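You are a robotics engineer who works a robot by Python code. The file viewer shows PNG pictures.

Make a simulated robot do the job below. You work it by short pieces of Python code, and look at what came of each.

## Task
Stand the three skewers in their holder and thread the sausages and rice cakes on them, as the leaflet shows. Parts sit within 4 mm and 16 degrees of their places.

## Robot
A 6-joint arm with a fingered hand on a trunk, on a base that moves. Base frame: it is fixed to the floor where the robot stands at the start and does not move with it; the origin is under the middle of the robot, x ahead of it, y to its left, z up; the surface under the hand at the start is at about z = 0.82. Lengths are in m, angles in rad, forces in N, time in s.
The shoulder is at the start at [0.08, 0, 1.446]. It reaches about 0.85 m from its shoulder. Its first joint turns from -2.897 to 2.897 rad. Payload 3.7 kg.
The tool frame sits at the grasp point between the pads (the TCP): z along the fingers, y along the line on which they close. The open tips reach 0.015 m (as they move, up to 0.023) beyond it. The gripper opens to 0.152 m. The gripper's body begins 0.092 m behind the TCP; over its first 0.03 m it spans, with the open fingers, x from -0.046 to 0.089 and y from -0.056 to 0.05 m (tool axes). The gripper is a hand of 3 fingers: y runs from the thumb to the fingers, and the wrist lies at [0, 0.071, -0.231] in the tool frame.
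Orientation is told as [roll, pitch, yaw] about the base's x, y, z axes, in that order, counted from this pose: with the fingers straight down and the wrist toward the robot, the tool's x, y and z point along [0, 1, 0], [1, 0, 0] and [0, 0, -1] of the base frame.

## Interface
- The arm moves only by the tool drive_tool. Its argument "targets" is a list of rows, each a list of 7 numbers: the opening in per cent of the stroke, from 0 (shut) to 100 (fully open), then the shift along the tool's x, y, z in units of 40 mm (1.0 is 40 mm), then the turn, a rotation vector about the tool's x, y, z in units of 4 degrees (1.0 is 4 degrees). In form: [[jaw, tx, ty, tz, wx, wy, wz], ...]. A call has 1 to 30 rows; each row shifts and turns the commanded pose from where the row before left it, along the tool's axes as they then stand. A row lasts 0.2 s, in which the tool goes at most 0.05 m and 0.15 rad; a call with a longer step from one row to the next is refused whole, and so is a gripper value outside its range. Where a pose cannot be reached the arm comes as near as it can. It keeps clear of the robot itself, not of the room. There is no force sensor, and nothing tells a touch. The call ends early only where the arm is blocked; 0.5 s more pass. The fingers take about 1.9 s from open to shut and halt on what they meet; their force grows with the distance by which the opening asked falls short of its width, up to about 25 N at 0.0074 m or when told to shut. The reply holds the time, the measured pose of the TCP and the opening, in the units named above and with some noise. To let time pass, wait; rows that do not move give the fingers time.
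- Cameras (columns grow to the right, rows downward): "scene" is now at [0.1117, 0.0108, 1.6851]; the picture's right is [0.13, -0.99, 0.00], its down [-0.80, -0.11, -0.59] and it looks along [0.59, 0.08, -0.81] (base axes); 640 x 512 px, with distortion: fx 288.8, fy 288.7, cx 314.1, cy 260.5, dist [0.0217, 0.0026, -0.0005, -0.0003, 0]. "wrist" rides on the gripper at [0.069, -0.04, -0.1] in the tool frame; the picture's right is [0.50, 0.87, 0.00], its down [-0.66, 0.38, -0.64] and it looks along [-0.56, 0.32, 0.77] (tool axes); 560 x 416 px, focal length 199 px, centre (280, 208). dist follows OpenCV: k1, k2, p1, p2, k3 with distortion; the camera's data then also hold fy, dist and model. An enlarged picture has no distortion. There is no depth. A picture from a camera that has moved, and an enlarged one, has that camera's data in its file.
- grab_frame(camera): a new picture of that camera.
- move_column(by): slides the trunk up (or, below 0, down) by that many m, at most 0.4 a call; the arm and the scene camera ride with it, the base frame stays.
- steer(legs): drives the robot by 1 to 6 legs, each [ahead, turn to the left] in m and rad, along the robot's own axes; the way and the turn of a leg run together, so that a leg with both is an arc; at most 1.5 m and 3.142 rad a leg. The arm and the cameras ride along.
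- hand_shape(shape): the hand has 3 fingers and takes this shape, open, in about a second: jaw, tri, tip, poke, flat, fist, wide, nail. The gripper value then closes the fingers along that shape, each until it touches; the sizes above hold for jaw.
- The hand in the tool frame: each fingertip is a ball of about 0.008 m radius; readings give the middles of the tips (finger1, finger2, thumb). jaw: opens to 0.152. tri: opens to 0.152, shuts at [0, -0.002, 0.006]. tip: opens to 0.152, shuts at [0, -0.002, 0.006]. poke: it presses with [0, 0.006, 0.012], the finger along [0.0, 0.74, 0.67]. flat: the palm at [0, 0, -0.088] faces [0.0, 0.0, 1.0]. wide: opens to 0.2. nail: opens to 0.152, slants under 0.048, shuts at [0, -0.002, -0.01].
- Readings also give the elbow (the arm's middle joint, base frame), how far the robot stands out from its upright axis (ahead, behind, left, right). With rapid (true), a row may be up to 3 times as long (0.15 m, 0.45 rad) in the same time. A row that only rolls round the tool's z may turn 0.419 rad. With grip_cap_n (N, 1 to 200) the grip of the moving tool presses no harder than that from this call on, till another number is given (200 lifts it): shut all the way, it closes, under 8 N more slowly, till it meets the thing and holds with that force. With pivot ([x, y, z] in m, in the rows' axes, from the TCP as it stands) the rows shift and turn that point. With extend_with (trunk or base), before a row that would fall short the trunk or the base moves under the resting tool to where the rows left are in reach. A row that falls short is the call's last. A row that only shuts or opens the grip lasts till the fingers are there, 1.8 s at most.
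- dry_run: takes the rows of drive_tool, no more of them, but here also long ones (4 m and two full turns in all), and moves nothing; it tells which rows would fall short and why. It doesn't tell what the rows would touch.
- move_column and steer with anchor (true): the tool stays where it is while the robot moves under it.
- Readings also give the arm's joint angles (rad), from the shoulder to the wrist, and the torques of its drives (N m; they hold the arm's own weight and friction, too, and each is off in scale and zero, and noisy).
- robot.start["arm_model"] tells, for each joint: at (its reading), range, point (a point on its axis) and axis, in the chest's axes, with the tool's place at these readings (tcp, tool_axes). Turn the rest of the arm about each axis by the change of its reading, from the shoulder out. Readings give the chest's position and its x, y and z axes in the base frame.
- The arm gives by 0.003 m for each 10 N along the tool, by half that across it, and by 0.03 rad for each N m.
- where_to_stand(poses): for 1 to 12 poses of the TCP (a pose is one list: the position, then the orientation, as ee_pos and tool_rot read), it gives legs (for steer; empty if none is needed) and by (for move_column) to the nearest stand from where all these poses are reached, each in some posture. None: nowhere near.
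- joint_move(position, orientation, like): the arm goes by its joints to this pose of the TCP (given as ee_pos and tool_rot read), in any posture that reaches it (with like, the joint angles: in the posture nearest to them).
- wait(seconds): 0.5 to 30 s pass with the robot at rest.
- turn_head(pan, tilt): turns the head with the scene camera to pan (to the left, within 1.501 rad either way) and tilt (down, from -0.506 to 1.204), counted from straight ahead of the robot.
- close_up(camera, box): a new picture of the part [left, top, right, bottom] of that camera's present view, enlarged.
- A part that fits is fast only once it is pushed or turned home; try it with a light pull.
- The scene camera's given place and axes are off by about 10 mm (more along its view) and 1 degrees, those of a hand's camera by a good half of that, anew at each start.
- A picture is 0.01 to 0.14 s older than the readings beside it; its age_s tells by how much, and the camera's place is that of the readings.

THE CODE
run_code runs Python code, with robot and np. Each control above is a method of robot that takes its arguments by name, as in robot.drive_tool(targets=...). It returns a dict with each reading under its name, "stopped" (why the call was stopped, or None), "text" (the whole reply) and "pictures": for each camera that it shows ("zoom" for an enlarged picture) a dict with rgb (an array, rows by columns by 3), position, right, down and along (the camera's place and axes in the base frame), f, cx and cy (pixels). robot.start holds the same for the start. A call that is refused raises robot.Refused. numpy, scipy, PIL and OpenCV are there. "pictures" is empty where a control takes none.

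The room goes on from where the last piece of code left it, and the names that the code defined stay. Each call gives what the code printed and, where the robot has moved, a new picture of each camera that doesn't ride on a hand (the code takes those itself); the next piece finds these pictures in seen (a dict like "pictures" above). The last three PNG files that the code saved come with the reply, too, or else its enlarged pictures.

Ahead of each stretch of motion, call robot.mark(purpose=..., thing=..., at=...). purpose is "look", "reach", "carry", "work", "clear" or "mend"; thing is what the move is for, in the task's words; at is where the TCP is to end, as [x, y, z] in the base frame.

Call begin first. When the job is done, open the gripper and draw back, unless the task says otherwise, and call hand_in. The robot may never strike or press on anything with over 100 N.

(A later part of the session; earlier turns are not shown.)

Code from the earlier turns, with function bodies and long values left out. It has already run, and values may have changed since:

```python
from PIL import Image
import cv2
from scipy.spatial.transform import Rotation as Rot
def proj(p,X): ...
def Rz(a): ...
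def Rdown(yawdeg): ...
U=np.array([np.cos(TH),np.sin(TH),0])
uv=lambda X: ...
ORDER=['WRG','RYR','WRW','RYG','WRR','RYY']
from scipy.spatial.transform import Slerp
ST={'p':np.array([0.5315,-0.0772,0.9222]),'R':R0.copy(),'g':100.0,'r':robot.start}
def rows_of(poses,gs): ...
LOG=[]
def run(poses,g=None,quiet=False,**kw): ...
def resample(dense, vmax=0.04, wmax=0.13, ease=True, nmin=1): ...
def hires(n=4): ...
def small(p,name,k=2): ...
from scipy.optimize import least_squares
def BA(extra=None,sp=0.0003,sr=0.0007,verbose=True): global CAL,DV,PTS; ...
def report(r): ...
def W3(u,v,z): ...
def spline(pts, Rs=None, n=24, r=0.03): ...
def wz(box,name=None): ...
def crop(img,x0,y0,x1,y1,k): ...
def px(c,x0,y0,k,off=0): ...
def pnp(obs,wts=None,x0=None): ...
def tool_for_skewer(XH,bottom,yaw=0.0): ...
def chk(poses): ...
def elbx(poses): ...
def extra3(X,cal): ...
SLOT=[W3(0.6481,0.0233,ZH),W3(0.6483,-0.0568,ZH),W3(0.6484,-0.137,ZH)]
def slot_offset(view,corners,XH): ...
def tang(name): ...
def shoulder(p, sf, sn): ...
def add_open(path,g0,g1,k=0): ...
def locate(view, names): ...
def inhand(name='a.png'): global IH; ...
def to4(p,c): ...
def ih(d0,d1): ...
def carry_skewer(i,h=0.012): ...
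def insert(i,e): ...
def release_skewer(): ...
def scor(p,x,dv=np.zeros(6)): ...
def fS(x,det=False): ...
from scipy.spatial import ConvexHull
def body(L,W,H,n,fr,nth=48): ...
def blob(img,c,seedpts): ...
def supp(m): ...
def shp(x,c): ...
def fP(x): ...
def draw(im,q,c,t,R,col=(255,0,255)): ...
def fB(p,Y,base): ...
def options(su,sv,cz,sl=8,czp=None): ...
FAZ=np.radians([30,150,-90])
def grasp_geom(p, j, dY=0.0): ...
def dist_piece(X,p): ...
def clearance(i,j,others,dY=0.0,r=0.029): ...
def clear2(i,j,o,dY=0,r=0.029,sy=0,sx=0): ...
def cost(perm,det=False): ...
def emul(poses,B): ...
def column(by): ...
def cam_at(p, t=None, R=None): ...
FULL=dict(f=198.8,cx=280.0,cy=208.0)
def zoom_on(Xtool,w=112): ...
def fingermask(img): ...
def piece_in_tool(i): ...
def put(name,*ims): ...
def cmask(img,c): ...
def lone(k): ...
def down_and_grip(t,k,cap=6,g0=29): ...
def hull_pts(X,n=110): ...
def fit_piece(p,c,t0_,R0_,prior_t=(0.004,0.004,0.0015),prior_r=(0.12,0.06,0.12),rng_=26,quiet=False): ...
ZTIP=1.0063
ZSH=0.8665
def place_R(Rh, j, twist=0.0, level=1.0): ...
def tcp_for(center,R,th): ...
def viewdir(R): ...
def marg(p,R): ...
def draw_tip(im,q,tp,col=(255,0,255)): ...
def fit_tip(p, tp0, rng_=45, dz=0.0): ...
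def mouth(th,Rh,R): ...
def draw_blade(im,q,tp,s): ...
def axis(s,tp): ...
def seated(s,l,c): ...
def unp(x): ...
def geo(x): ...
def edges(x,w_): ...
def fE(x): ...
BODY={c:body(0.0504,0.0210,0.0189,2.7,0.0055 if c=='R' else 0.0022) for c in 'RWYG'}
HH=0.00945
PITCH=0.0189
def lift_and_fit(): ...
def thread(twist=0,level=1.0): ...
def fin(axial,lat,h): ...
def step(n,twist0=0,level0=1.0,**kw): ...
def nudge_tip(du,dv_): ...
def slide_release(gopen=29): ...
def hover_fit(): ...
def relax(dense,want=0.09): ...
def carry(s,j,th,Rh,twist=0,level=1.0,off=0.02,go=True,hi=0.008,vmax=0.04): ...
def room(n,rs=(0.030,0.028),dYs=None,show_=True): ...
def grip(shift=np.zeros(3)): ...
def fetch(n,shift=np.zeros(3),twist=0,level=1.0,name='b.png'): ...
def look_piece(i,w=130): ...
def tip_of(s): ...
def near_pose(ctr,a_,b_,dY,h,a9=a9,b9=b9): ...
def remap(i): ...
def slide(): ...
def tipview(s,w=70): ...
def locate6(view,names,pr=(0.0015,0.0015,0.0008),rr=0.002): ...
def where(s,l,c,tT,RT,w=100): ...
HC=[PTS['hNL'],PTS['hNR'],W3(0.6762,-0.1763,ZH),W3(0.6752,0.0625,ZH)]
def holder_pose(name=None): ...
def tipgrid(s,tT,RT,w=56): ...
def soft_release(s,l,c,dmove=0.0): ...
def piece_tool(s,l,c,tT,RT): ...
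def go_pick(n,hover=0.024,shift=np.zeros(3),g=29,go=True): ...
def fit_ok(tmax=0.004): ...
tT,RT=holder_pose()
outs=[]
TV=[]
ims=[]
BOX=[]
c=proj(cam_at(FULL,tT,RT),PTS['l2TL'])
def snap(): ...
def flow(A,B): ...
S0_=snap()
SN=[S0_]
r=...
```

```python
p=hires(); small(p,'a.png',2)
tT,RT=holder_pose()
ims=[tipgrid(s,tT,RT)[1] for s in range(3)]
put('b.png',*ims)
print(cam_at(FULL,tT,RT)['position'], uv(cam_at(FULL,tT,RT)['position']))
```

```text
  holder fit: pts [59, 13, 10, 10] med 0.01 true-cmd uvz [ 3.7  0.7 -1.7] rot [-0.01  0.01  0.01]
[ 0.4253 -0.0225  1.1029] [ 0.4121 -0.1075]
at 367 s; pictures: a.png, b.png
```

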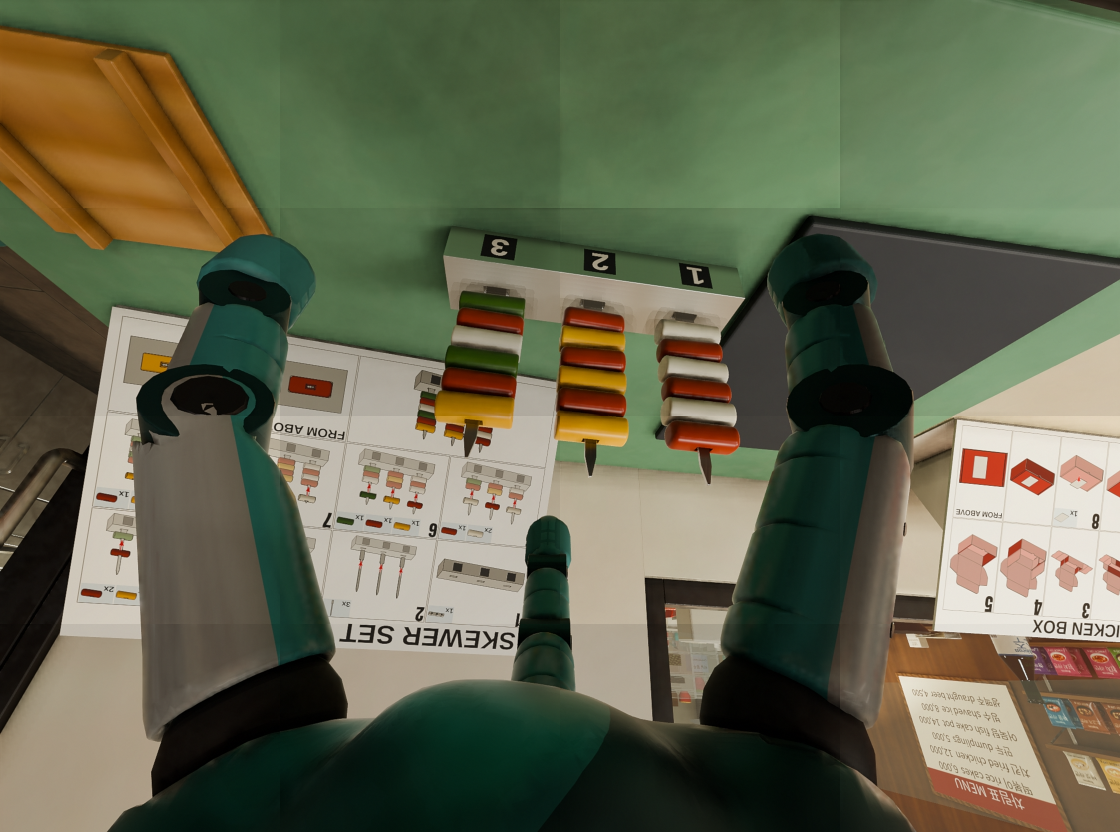

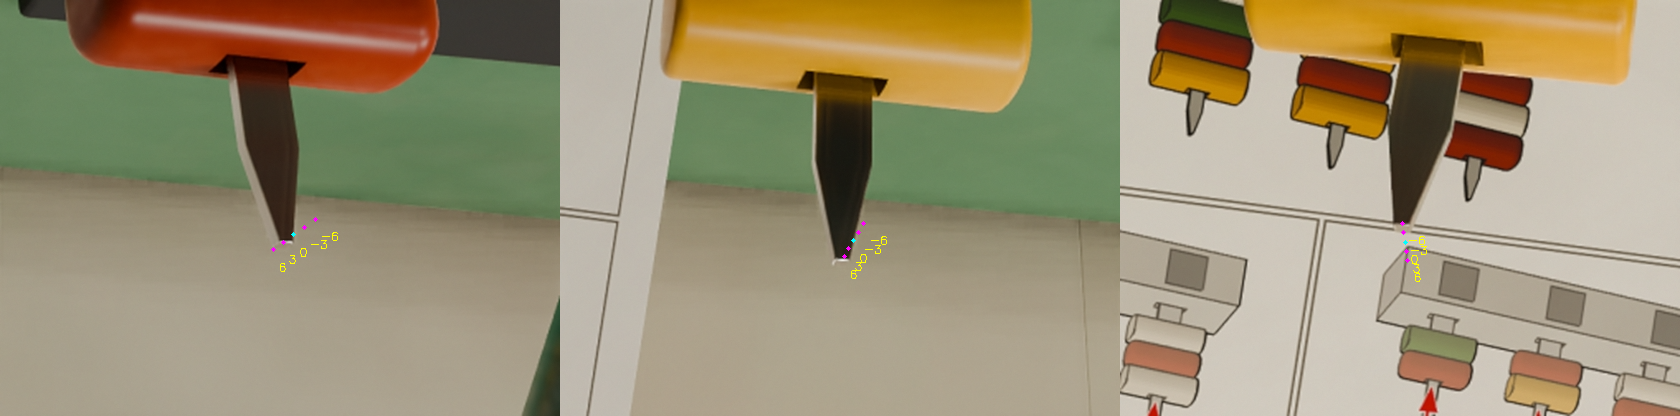

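```python
print(FAZ, np.degrees(FAZ))
for r,p,R in LOG[-22:]:
    ft=np.array(r['fingertips']);Xw=p+ft@R.T
    print(round(r['time'],1),'cmd',np.r_[uv(p),p[2]].round(4),'gap',r['finger_gap'],'tips uvz',[np.r_[uv(x),x[2]].round(4).tolist() for x in Xw])
print([uv(s) for s in SLOT])
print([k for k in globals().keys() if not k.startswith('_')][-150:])
```

```text
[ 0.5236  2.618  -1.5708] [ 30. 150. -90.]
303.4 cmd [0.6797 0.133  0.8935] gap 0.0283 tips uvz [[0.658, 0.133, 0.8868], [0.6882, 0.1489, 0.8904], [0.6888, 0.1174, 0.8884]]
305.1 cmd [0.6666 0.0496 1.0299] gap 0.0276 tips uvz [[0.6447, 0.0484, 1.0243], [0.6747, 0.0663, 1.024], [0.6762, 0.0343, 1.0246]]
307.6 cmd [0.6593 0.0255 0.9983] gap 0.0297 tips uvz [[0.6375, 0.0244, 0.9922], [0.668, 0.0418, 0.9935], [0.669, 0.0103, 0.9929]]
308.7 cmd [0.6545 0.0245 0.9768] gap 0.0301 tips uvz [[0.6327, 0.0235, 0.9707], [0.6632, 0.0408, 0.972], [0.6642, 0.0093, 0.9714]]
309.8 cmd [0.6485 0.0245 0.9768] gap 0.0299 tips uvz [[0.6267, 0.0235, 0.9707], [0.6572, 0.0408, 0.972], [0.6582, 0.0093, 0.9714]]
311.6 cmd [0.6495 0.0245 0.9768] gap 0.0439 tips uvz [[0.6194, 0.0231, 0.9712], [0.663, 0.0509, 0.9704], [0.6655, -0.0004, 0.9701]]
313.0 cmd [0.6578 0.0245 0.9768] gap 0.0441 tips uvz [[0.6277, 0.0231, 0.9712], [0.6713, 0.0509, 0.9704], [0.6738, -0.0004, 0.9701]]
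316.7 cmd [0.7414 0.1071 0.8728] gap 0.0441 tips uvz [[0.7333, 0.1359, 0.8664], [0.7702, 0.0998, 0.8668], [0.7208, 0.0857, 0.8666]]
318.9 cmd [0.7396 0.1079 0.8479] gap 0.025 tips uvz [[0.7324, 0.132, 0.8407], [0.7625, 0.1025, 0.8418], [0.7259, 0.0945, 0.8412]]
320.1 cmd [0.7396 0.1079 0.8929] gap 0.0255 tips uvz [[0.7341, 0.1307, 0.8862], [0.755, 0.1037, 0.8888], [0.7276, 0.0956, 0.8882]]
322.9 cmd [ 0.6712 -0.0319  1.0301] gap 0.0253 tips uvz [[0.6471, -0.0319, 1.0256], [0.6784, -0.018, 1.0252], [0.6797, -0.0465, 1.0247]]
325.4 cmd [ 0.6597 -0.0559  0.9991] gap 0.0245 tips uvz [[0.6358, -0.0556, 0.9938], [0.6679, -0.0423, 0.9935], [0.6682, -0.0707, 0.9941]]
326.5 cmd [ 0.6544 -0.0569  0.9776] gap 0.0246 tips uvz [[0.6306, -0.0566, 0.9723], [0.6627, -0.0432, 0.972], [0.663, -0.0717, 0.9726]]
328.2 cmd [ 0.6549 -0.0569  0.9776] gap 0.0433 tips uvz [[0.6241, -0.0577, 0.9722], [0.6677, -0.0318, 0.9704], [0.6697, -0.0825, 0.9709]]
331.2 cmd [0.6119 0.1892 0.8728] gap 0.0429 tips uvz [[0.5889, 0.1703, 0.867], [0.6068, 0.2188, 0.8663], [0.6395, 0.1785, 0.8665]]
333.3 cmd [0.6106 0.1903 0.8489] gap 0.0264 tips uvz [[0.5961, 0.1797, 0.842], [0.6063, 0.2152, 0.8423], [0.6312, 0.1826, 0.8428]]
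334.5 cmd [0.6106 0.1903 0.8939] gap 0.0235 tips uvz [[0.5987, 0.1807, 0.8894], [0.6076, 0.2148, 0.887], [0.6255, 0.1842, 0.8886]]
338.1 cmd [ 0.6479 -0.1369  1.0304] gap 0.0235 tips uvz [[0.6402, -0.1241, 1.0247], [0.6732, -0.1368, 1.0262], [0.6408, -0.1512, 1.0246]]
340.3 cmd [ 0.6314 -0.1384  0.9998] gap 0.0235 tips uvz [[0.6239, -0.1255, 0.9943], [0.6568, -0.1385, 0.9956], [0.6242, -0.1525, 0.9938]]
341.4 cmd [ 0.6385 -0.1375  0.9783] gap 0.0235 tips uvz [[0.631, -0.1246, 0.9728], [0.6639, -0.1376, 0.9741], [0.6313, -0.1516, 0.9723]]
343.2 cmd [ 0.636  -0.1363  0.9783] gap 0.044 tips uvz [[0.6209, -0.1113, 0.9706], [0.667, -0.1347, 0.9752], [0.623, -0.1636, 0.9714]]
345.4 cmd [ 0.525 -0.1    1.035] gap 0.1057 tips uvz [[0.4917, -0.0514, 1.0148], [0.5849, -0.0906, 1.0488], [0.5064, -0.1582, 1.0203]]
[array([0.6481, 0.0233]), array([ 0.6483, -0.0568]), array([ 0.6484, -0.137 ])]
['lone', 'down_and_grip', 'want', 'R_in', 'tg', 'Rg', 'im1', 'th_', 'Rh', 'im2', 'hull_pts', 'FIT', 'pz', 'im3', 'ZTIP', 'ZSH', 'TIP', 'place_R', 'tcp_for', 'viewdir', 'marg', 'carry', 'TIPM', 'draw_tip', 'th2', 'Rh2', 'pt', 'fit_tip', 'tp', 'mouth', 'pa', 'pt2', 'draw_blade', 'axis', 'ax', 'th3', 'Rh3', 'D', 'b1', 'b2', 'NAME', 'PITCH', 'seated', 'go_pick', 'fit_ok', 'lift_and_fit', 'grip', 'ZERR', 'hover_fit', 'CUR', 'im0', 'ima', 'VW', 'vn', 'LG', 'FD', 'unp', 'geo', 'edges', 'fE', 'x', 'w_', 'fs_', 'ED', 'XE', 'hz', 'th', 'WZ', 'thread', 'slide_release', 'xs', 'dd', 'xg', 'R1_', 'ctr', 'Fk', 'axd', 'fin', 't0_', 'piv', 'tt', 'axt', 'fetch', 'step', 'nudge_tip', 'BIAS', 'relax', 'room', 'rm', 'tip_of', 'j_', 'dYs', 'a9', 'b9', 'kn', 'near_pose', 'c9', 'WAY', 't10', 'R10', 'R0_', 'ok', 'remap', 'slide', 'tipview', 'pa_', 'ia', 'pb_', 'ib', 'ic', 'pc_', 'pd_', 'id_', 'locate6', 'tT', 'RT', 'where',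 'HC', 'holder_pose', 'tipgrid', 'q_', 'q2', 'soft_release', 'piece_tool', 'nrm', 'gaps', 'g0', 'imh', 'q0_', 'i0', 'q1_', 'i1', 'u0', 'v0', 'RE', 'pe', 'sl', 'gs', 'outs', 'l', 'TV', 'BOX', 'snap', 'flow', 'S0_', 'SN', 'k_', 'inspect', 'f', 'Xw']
at 367 s; pictures: none, as the robot has not moved
```

```python
RG=Rdown(131.8)
p1=W3(0.6620,-0.0566,1.040)
pts=[ST['p'],W3(0.60,-0.078,1.048),p1]
Rm=Slerp([0,1],Rot.from_matrix([ST['R'],RG]))(0.58).as_matrix()
dense=spline(pts,[ST['R'],Rm,RG],r=0.03)
path=resample(dense,vmax=0.03,wmax=0.13)
gs=np.linspace(100,29,len(path)+1)[1:]
gs=np.maximum(29,100-(np.arange(len(path))+1)*10.5)
print(len(path),gs)
for (p,R),g in zip(path,gs):
    print(np.r_[uv(p),p[2]].round(4),round(marg(p,R),3),np.degrees(np.arccos(-R[2,2])).round(1))
d=robot.dry_run(targets=rows_of(path+[(W3(0.662,-0.0566,1.01),RG),(W3(0.662,-0.0566,0.9775),RG),(W3(0.648,-0.0566,0.9775),RG)],list(gs)+[29]*3))
print(d['text'])
```

```text
9 [89.5 79.  68.5 58.  47.5 37.  29.  29.  29. ]
[ 0.5332 -0.0976  1.0364] 0.401 18.8
[ 0.5497 -0.0928  1.0393] 0.407 16.4
[ 0.5662 -0.0879  1.0421] 0.418 13.9
[ 0.5827 -0.0831  1.0449] 0.43 11.3
[ 0.5991 -0.0781  1.0467] 0.359 8.8
[ 0.6178 -0.0718  1.0457] 0.294 6.2
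[ 0.6366 -0.0654  1.0433] 0.23 3.6
[ 0.6554 -0.0589  1.0408] 0.163 0.9
code125:11: RuntimeWarning: invalid value encountered in arccos
  print(np.r_[uv(p),p[2]].round(4),round(marg(p,R),3),np.degrees(np.arccos(-R[2,2])).round(1))
[ 0.662  -0.0566  1.04  ] 0.139 nan
every row is in reach
fingertips at the last pose, as now bent (base frame): [[0.565, 0.058, 0.971], [0.674, 0.155, 0.971], [0.703, 0.013, 0.971]]
at 367 s; pictures: scene
```

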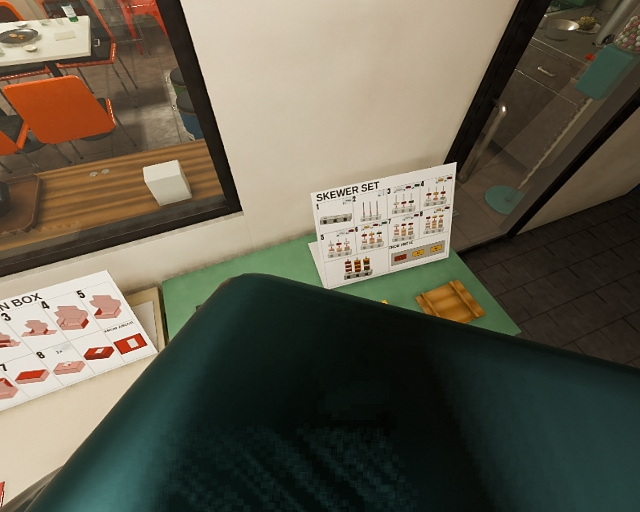

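```python
robot.mark(purpose='mend',thing='skewer 2',at=[float(x) for x in W3(0.662,-0.0566,0.9775)])
run(path,gs)
tT,RT=holder_pose()
ims=[tipgrid(s,tT,RT)[1] for s in range(3)]
put('b.png',*ims)
put('c.png',*[where(s,5,ORDER[5][s],tT,RT,100) for s in range(3)])
p=robot.grab_frame(camera='wrist')['pictures']['wrist'];Image.fromarray(p['rgb']).save('a.png')
```

```text
t 369.2 stop None uvz [ 0.6628 -0.0576] 1.0391 err uvz mm [ 0.8 -1.  -0.9] rot err [ 0.06  0.33 -0.06] gap 0.0455 chest 1.4778
  q [1.623, 0.211, 0.0, 1.958, -0.211, -1.504, -2.873] tips [[0.0203, 0.0101, 0.0037], [-0.0193, 0.0109, 0.0032], [0.0, -0.0299, 0.0048]]
  holder fit: pts [30, 0, 2, 0] med 0.01 true-cmd uvz [ 2.1 -0.7 -0.5] rot [ 0.   -0.01  0.01]
0 5 off uvz mm [ 3.5 10.7 -8.6] at nominal z [1.9 3. ] ang [3.2 0.6 1. ] [0.94 0.68]
1 5 off uvz mm [5.2 0.3 1.1] at nominal z [5.4 0.8] ang [-1.3  3.3 -0.8] [0.99 0.82]
2 5 off uvz mm [-3.9  0.3  0.5] at nominal z [-3.8  0.2] ang [-1.  -2.1 -0.9] [0.96 0.54]
at 369 s; pictures: scene, b.png, c.png, a.png
```

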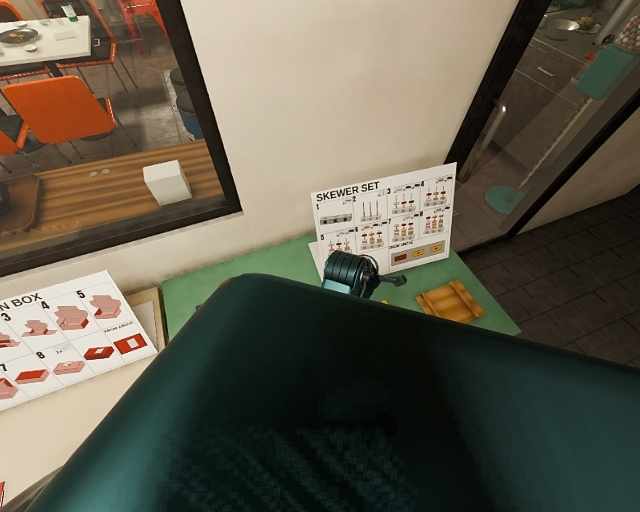

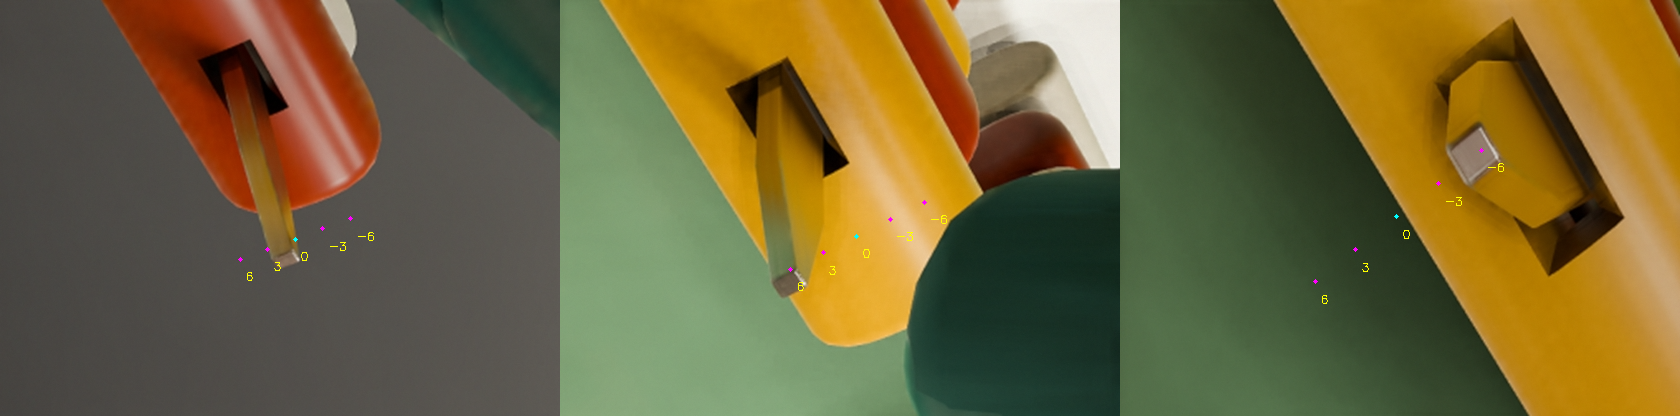

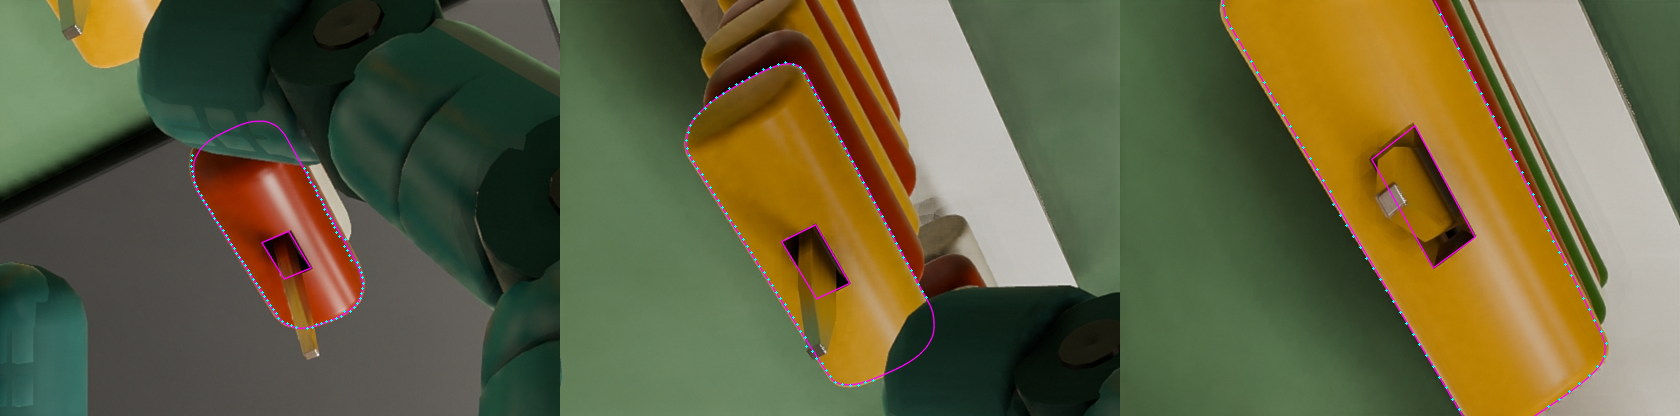

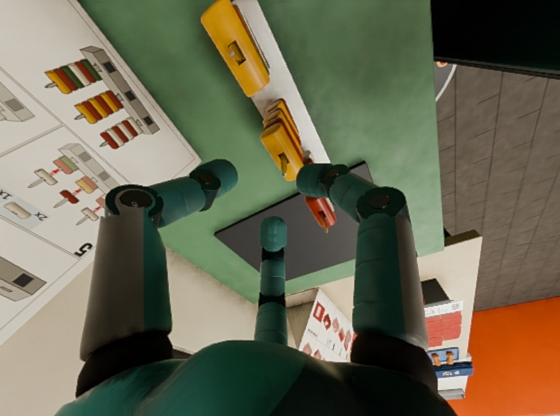

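```python
pg=W3(0.6588,-0.0560,0.9778)
dense=spline([ST['p'],W3(0.6600,-0.0560,1.010),pg],[RG]*3,r=0.01)
path=resample(dense,vmax=0.018)
run(path+[(pg,RG)],[29]*len(path)+[0],grip_cap_n=3.0)
tT,RT=holder_pose()
ims=[tipgrid(s,tT,RT)[1] for s in (1,)]
put('b.png',*ims,where(1,5,ORDER[5][1],tT,RT,112))
p=robot.grab_frame(camera='wrist')['pictures']['wrist'];Image.fromarray(p['rgb']).save('a.png')
```

```text
t 371.9 stop None uvz [ 0.6618 -0.0552] 0.9776 err uvz mm [ 3.   0.8 -0.2] rot err [ 0.22  0.16 -0.16] gap 0.029 chest 1.4778
  q [1.625, 0.14, 0.0, 1.808, -0.218, -1.286, -2.822] tips [[0.0189, 0.0127, 0.0057], [-0.0189, 0.0105, 0.0048], [0.0, -0.0221, 0.0058]]
  holder fit: pts [30, 0, 0, 0] med 0.17 true-cmd uvz [ 2.4  0.3 -0.1] rot [ 0. -0.  0.]
1 5 off uvz mm [ 6.4 -0.2  2.1] at nominal z [7.1 1.2] ang [-0.   1.9 -0.8] [0.84 0.86]
at 372 s; pictures: scene, b.png, a.png
```

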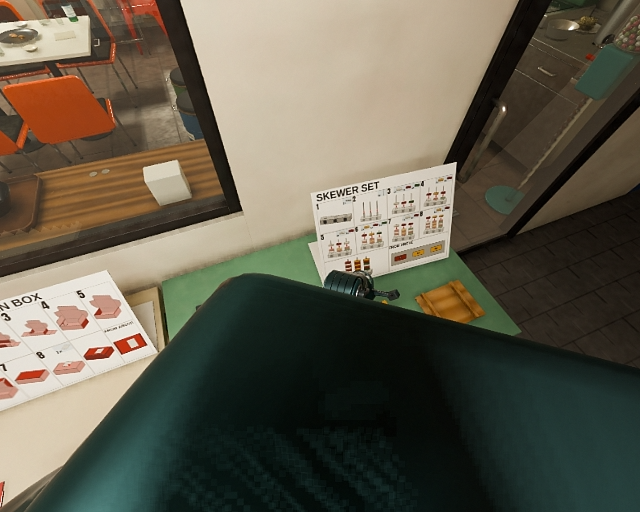

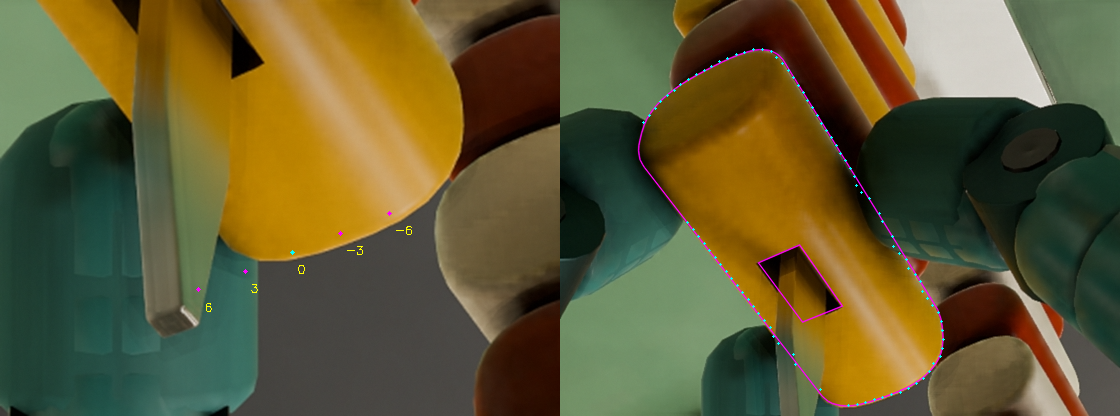

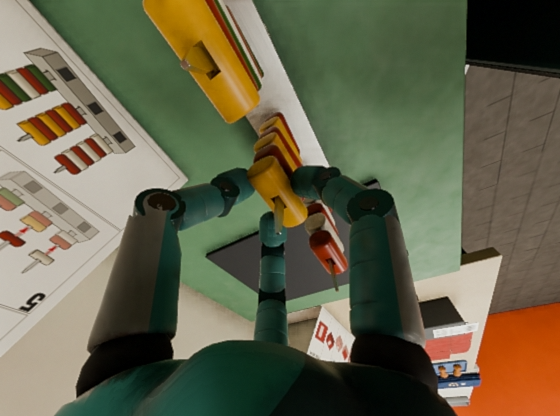

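```python
ims=[tipgrid(s,tT,RT)[1] for s in range(3)]
put('b.png',*ims)
p=hires();small(p,'a.png',2)
print(HC)
```

```text
[array([0.5948, 0.1856, 0.8562]), array([ 0.6438, -0.0478,  0.8562]), array([ 0.6978, -0.0367,  0.8562]), array([0.6488, 0.197 , 0.8562])]
at 372 s; pictures: b.png, a.png
```

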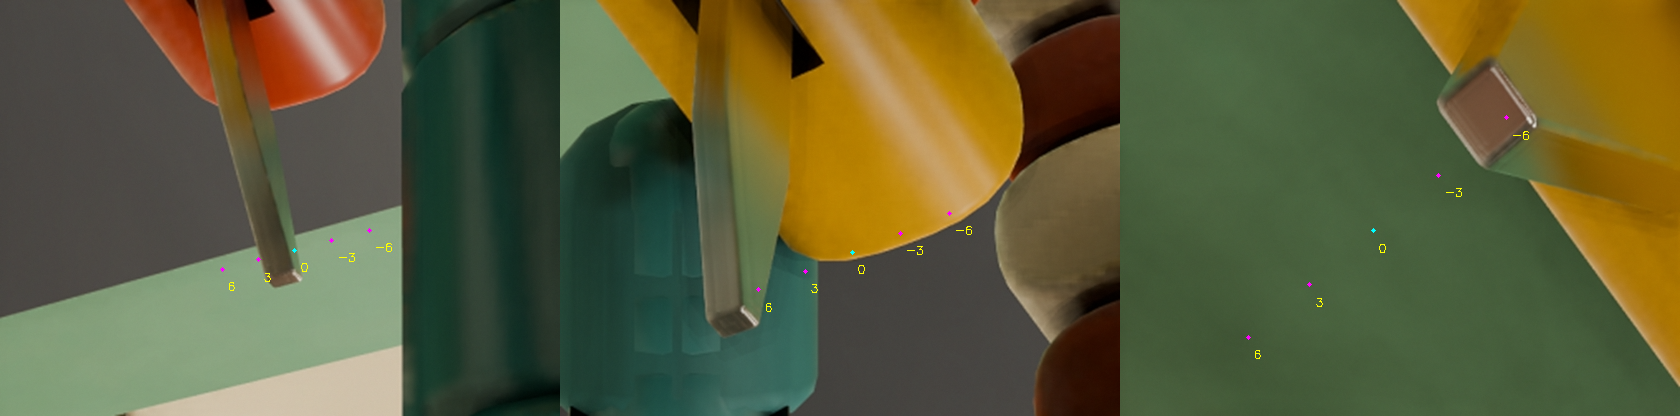

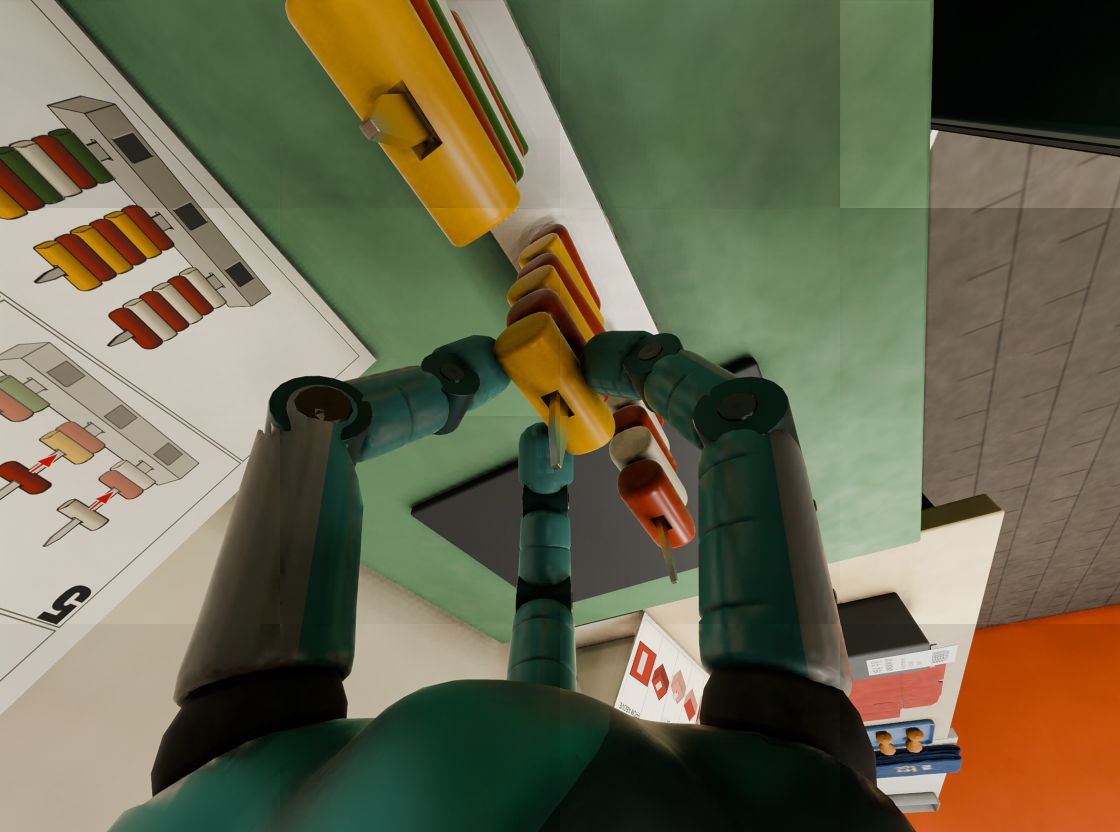

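```python
p0=ST['p'].copy()
path=[(p0-U*0.0086*a,RG) for a in (0.15,0.4,0.65,0.87,1.0)]
run(path,0,grip_cap_n=3.0)
tT,RT=holder_pose()
ims=[tipgrid(s,tT,RT)[1] for s in range(3)]
put('b.png',*ims)
put('c.png',where(1,5,ORDER[5][1],tT,RT,112))
```

```text
t 373.4 stop None uvz [ 0.6512 -0.0558] 0.9774 err uvz mm [ 1.   0.2 -0.4] rot err [ 0.14  0.08 -0.22] gap 0.0282 chest 1.4778
  q [1.644, 0.12, 0.0, 1.833, -0.206, -1.288, -2.841] tips [[0.0198, 0.0123, 0.007], [-0.0177, 0.0099, 0.006], [0.0, -0.0221, 0.0058]]
  holder fit: pts [32, 0, 0, 0] med 0.01 true-cmd uvz [ 1.5 -0.  -0.2] rot [ 0. -0.  0.]
1 5 off uvz mm [-3.1 -0.6  2.1] at nominal z [-2.3  0.8] ang [-0.6  0.8 -1.3] [0.9  0.86]
at 373 s; pictures: scene, b.png, c.png
```

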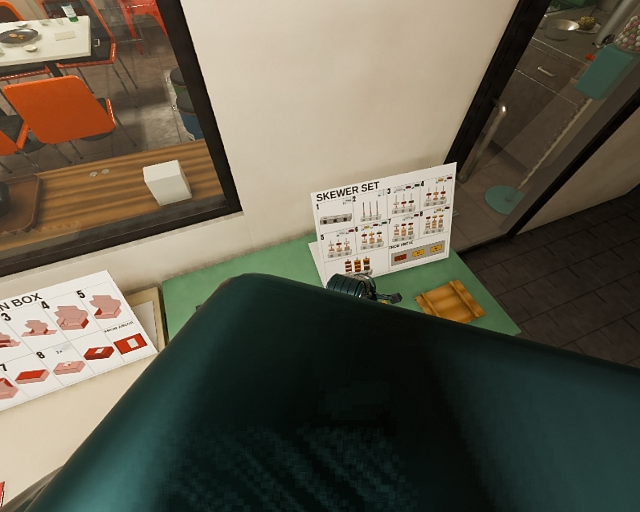

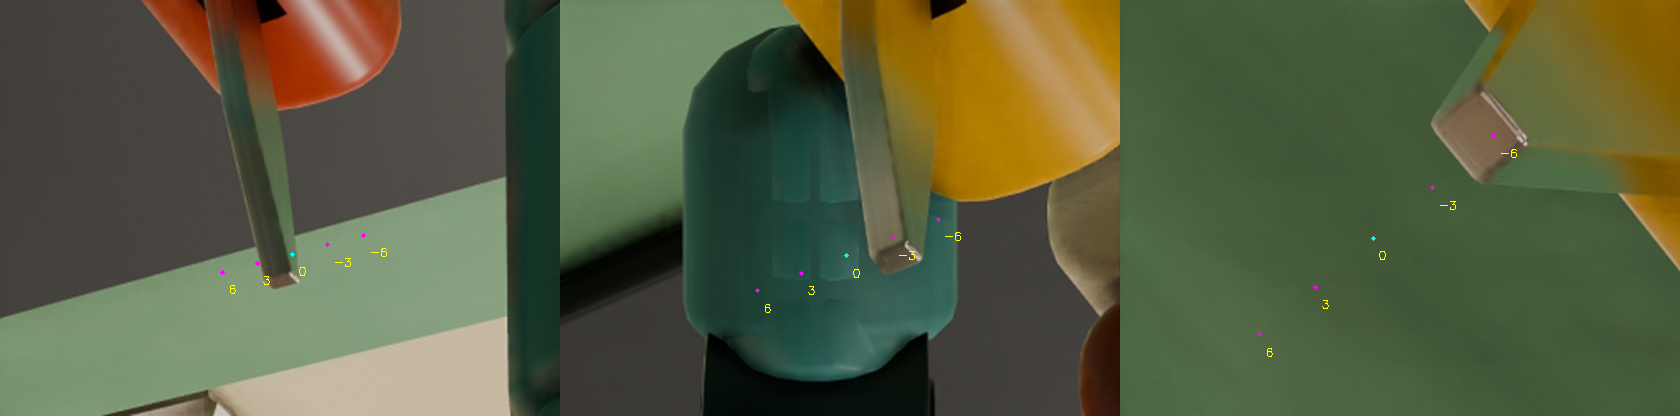

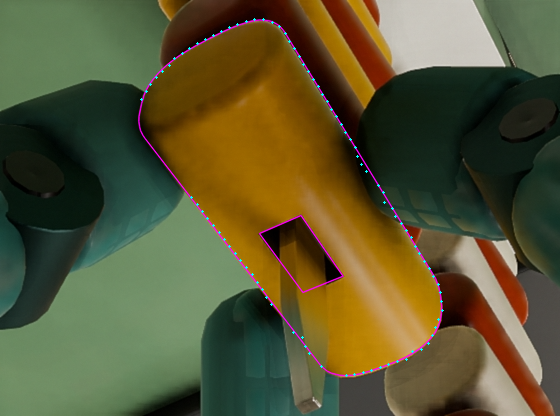

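```python
robot.mark(purpose='clear',thing='skewer 2',at=[*[float(x) for x in ST['p'][:2]],1.04])
p=ST['p']+0.0006*U
run([(p,RG)]*2,[0,29],grip_cap_n=1.0)
tT,RT=holder_pose()
ims=[tipgrid(s,tT,RT)[1] for s in range(3)]
put('b.png',*ims)
put('c.png',where(1,5,ORDER[5][1],tT,RT,112))
```

```text
t 374.8 stop None uvz [ 0.6513 -0.0559] 0.9773 err uvz mm [ 0.5  0.1 -0.5] rot err [ 0.13  0.1  -0.22] gap 0.0436 chest 1.4778
  q [1.644, 0.12, 0.0, 1.831, -0.206, -1.288, -2.841] tips [[0.0271, 0.0156, 0.0062], [-0.0262, 0.0151, 0.0063], [0.0, -0.0297, 0.006]]
  holder fit: pts [31, 0, 0, 3] med 0.03 true-cmd uvz [ 0.9 -0.4 -0.3] rot [-0. -0. -0.]
1 5 off uvz mm [-3.5 -1.   1.8] at nominal z [-2.8  0.2] ang [-0.1  0.6 -0.7] [0.97 0.75]
at 375 s; pictures: scene, b.png, c.png
```

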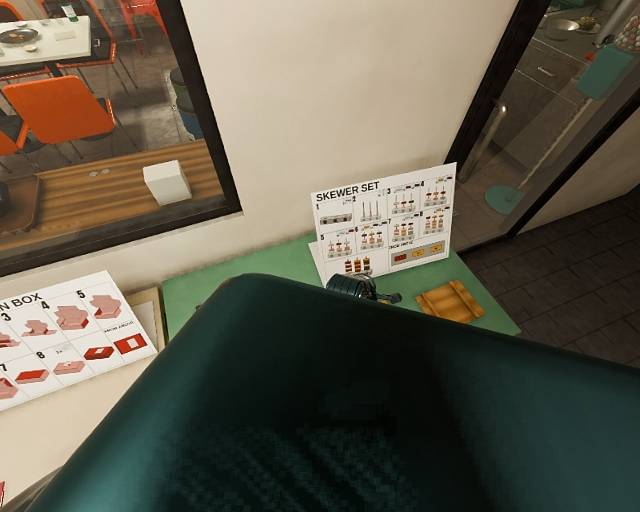

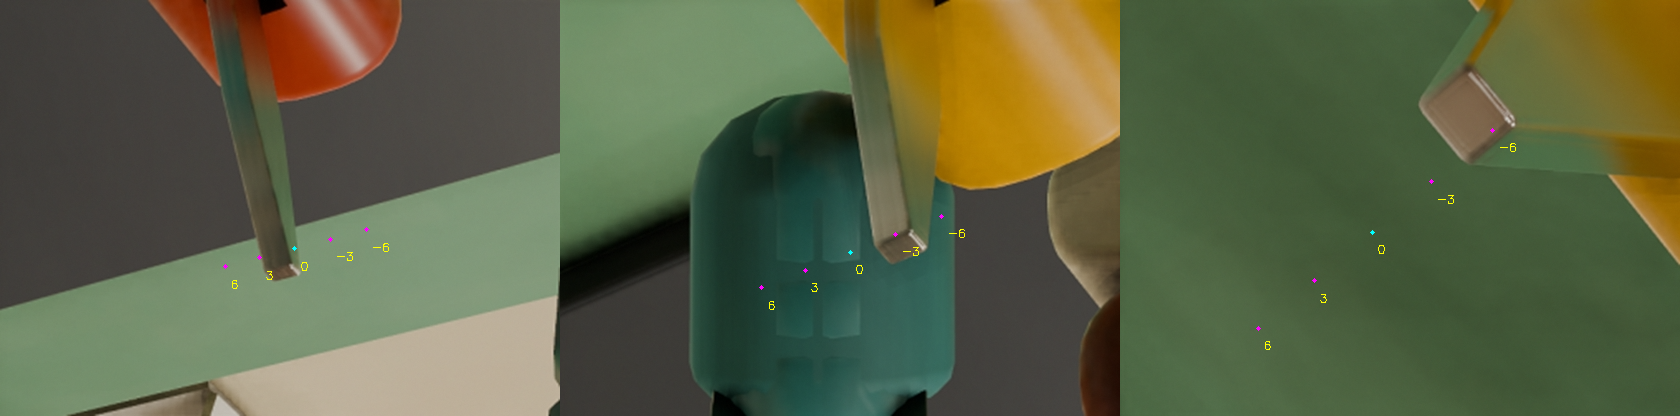

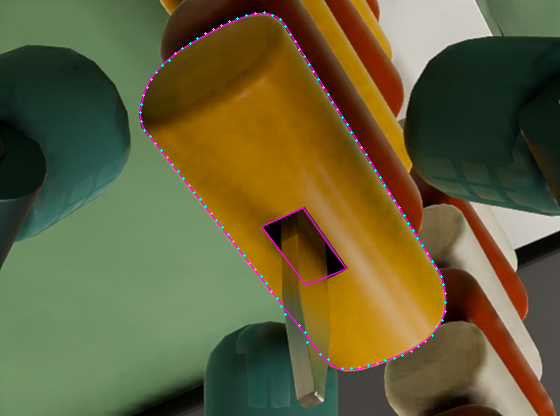

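```python
def room_lines(p,tT,RT,name=None):
    q=cam_at(p,tT,RT);img=p['rgb'];segs=[]
    lsd=cv2.createLineSegmentDetector(0)
    for j in range(4):
        for i in range(4):
            t=img[j*416:(j+1)*416,i*560:(i+1)*560]
            for ch in (cv2.cvtColor(t,cv2.COLOR_RGB2GRAY),):
                L=lsd.detect(cv2.GaussianBlur(ch,(0,0),0.8))[0]
                if L is None: continue
                for l in L.reshape(-1,4):
                    if np.hypot(l[2]-l[0],l[3]-l[1])>45: segs.append(l+[i*560,j*416,i*560,j*416])
    segs=np.array(segs)
    def rays(P,fs=1.0): 
        return np.stack([(P[:,0]-q['cx'])/(q['f']*fs),(P[:,1]-q['cy'])/(q['f']*fs),np.ones(len(P))],1)@np.stack([q['right'],q['down'],q['along']])
    A,B=rays(segs[:,:2]),rays(segs[:,2:]);N=np.cross(A,B);N/=np.linalg.norm(N,axis=1)[:,None]
    ln=np.hypot(segs[:,2]-segs[:,0],segs[:,3]-segs[:,1])
    # yaw of the room's axes
    ys=np.arange(0,25,0.05);sc=[]
    for y in ys:
        D=Rz(np.radians(y));e=np.abs(N@D).min(1);sc.append((ln*np.exp(-(e/0.004)**2)).sum())
    y=ys[int(np.argmax(sc))];D=Rz(np.radians(y));E=np.abs(N@D);k=E.argmin(1);ok=(E.min(1)<0.012)&(np.sort(E,1)[:,1]>0.04)
    im=img.copy()
    for s_,kk,o in zip(segs,k,ok):
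        if o: cv2.line(im,(int(s_[0]),int(s_[1])),(int(s_[2]),int(s_[3])),[(255,0,0),(0,255,255),(255,0,255)][kk],4)
    if name: Image.fromarray(cv2.resize(im,None,fx=.5,fy=.5,interpolation=cv2.INTER_AREA)).save(name)
    for usef in (0,1):
        def f(x):
            A,B=rays(segs[ok,:2],1+x[3]*usef),rays(segs[ok,2:],1+x[3]*usef);N=np.cross(A,B);N/=np.linalg.norm(N,axis=1)[:,None]
            Dd=D@Rot.from_rotvec(x[:3]).as_matrix()
            return np.r_[(N*Dd.T[k[ok]]).sum(1)*ln[ok]/0.3,x[3]/0.01]
        s=least_squares(f,np.zeros(4),loss='cauchy',x_scale=0.001);C=np.linalg.inv(s.jac.T@s.jac)
        print('yaw',round(y,2),'n',[int((k[ok]==a).sum()) for a in range(3)],'room frame rot about u,v,z deg',np.degrees(s.x[:3]).round(2),'+-',np.degrees(np.sqrt(np.diag(C))[:3]).round(2),'fs',s.x[3].round(4),'med',np.median(np.abs(s.fun)).round(2))
    return s.x
p=hires();x=room_lines(p,tT,RT,'a.png')
```

```text
yaw 11.85 n [50, 60, 13] room frame rot about u,v,z deg [-0.01  0.05  0.03] +- [0.04 0.04 0.03] fs 0.0 med 0.49
yaw 11.85 n [50, 60, 13] room frame rot about u,v,z deg [-0.01  0.03  0.  ] +- [0.04 0.05 0.04] fs 0.0009 med 0.48
at 375 s; pictures: a.png
```

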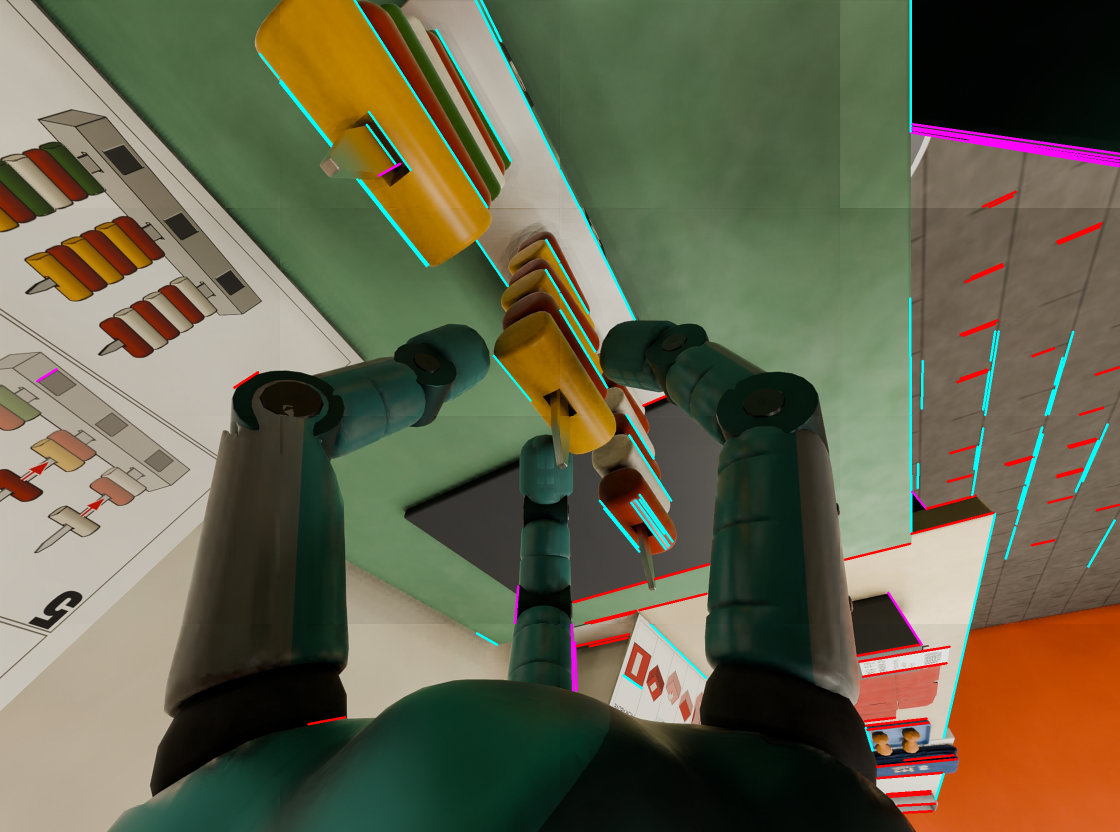

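```python
v_=uv(ST['p'])[1];z_=ST['p'][2]
robot.mark(purpose='mend',thing='skewer 2',at=[float(x) for x in W3(0.6557,v_,z_)])
run([(ST['p'],RG),(W3(0.6497,v_,z_),RG),(W3(0.6490,v_,z_),RG)],0,grip_cap_n=3.0)
tT,RT=holder_pose()
put('b.png',tipgrid(1,tT,RT)[1],where(1,5,ORDER[5][1],tT,RT,112))
```

```text
t 376.3 stop None uvz [ 0.6502 -0.0564] 0.9755 err uvz mm [ 1.2 -0.4 -2.3] rot err [ 0.2   0.16 -0.06] gap 0.0259 chest 1.4778
  q [1.644, 0.117, 0.0, 1.834, -0.206, -1.288, -2.843] tips [[0.0216, 0.012, 0.0066], [-0.016, 0.0095, 0.0059], [-0.0001, -0.0196, 0.0057]]
  holder fit: pts [30, 0, 0, 0] med 0.18 true-cmd uvz [ 2.2 -0.4 -1.1] rot [ 0.   -0.   -0.03]
1 5 off uvz mm [-4.6 -1.   1.3] at nominal z [-4.2 -0.1] ang [ 0.6 -1.   1.1] [0.91 0.68]
at 376 s; pictures: scene, b.png
```

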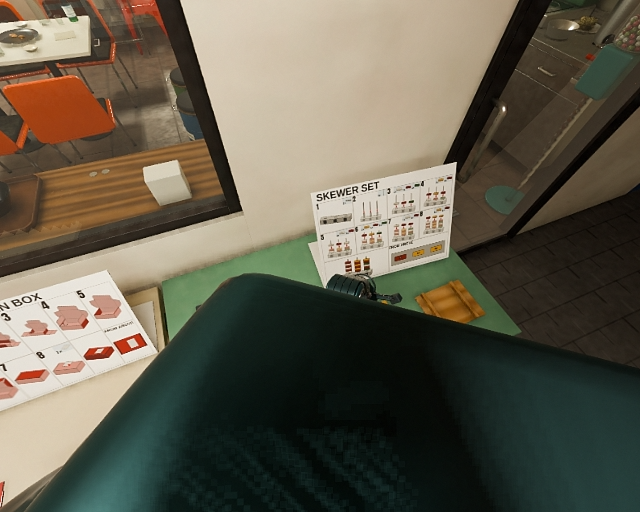

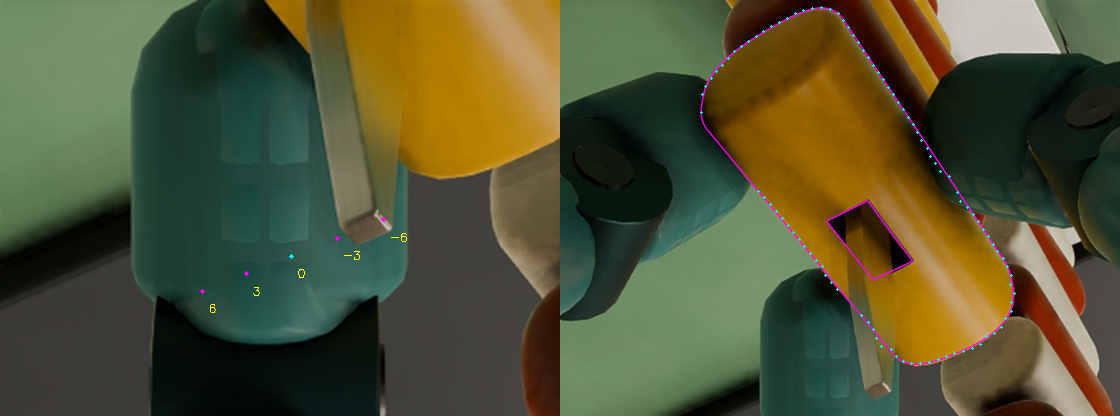

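```python
run([(W3(0.6490+0.0070*a,v_,z_),RG) for a in (0.2,0.5,0.8,1.0)],0,grip_cap_n=3.0)
tT,RT=holder_pose()
put('b.png',tipgrid(1,tT,RT)[1],where(1,5,ORDER[5][1],tT,RT,112))
```

```text
t 377.4 stop None uvz [ 0.6578 -0.0554] 0.9771 err uvz mm [ 1.8  0.6 -0.7] rot err [ 0.21  0.23 -0.11] gap 0.0252 chest 1.4778
  q [1.63, 0.133, 0.0, 1.817, -0.216, -1.288, -2.827] tips [[0.0216, 0.012, 0.0066], [-0.016, 0.0095, 0.0059], [-0.0001, -0.0196, 0.0057]]
  holder fit: pts [29, 0, 0, 0] med 0.02 true-cmd uvz [ 2.1  0.2 -0.4] rot [ 0.   -0.   -0.02]
1 5 off uvz mm [ 2.3 -0.4  2. ] at nominal z [3.  0.9] ang [ 0.6 -0.4  1.2] [0.91 0.75]
at 377 s; pictures: scene, b.png
```

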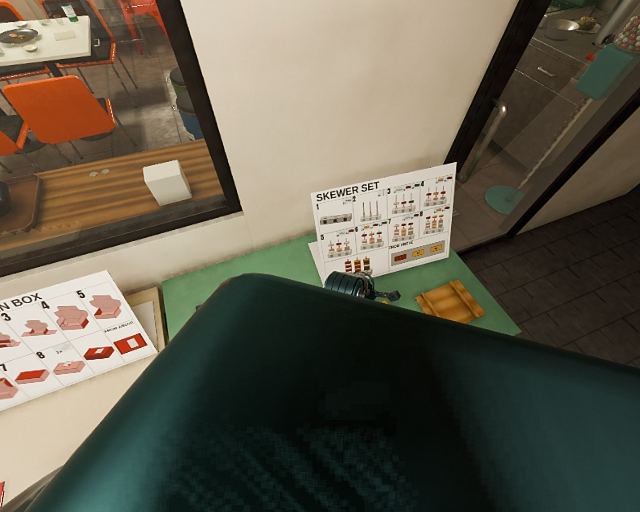

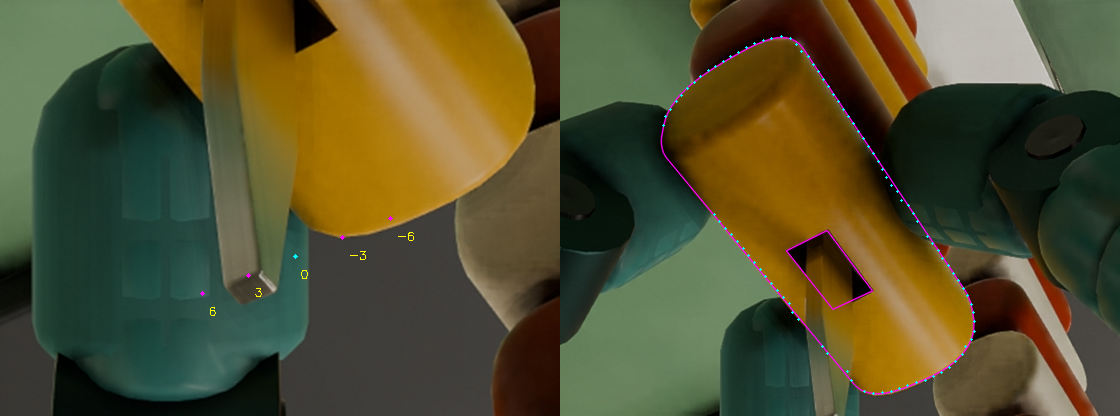

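```python
robot.mark(purpose='clear',thing='skewer 2',at=[*[float(x) for x in ST['p'][:2]],1.04])
p=ST['p']-0.0008*U
run([(p,RG)]*2,[0,29],grip_cap_n=1.0)
tT,RT=holder_pose()
ims=[tipgrid(s,tT,RT)[1] for s in range(3)]
put('b.png',*ims)
put('c.png',where(1,5,ORDER[5][1],tT,RT,112))
# plan for skewer 3
for Y in (131.8,11.8,71.8,-48.2):
    print(Y,[round(marg(W3(u,-0.1365,z),Rdown(Y)),3) for u,z in ((0.65,1.04),(0.65,0.9778),(0.657,0.9778),(0.657,1.04))])
```

```text
t 378.5 stop None uvz [ 0.6564 -0.0544] 0.9785 err uvz mm [1.2 1.6 0.7] rot err [ 0.26  0.26 -0.1 ] gap 0.0457 chest 1.4778
  q [1.63, 0.131, 0.0, 1.819, -0.215, -1.288, -2.829] tips [[0.0253, 0.0151, 0.0057], [-0.0257, 0.0145, 0.0059], [-0.0001, -0.0317, 0.0063]]
  holder fit: pts [29, 0, 0, 2] med 0.05 true-cmd uvz [ 2.3 -0.3  0.2] rot [-0.01 -0.01 -0.01]
1 5 off uvz mm [ 1.6 -0.7  2.1] at nominal z [2.4 0.6] ang [-0.3  1.3  1.3] [0.95 0.75]
131.8 [np.float64(0.0), np.float64(0.025), np.float64(0.039), np.float64(0.013)]
11.8 [np.float64(-0.256), np.float64(-0.065), np.float64(-0.052), np.float64(-0.248)]
71.8 [np.float64(0.236), np.float64(0.402), np.float64(0.404), np.float64(0.238)]
-48.2 [-1, -1, -1, -1]
at 379 s; pictures: scene, b.png, c.png
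```

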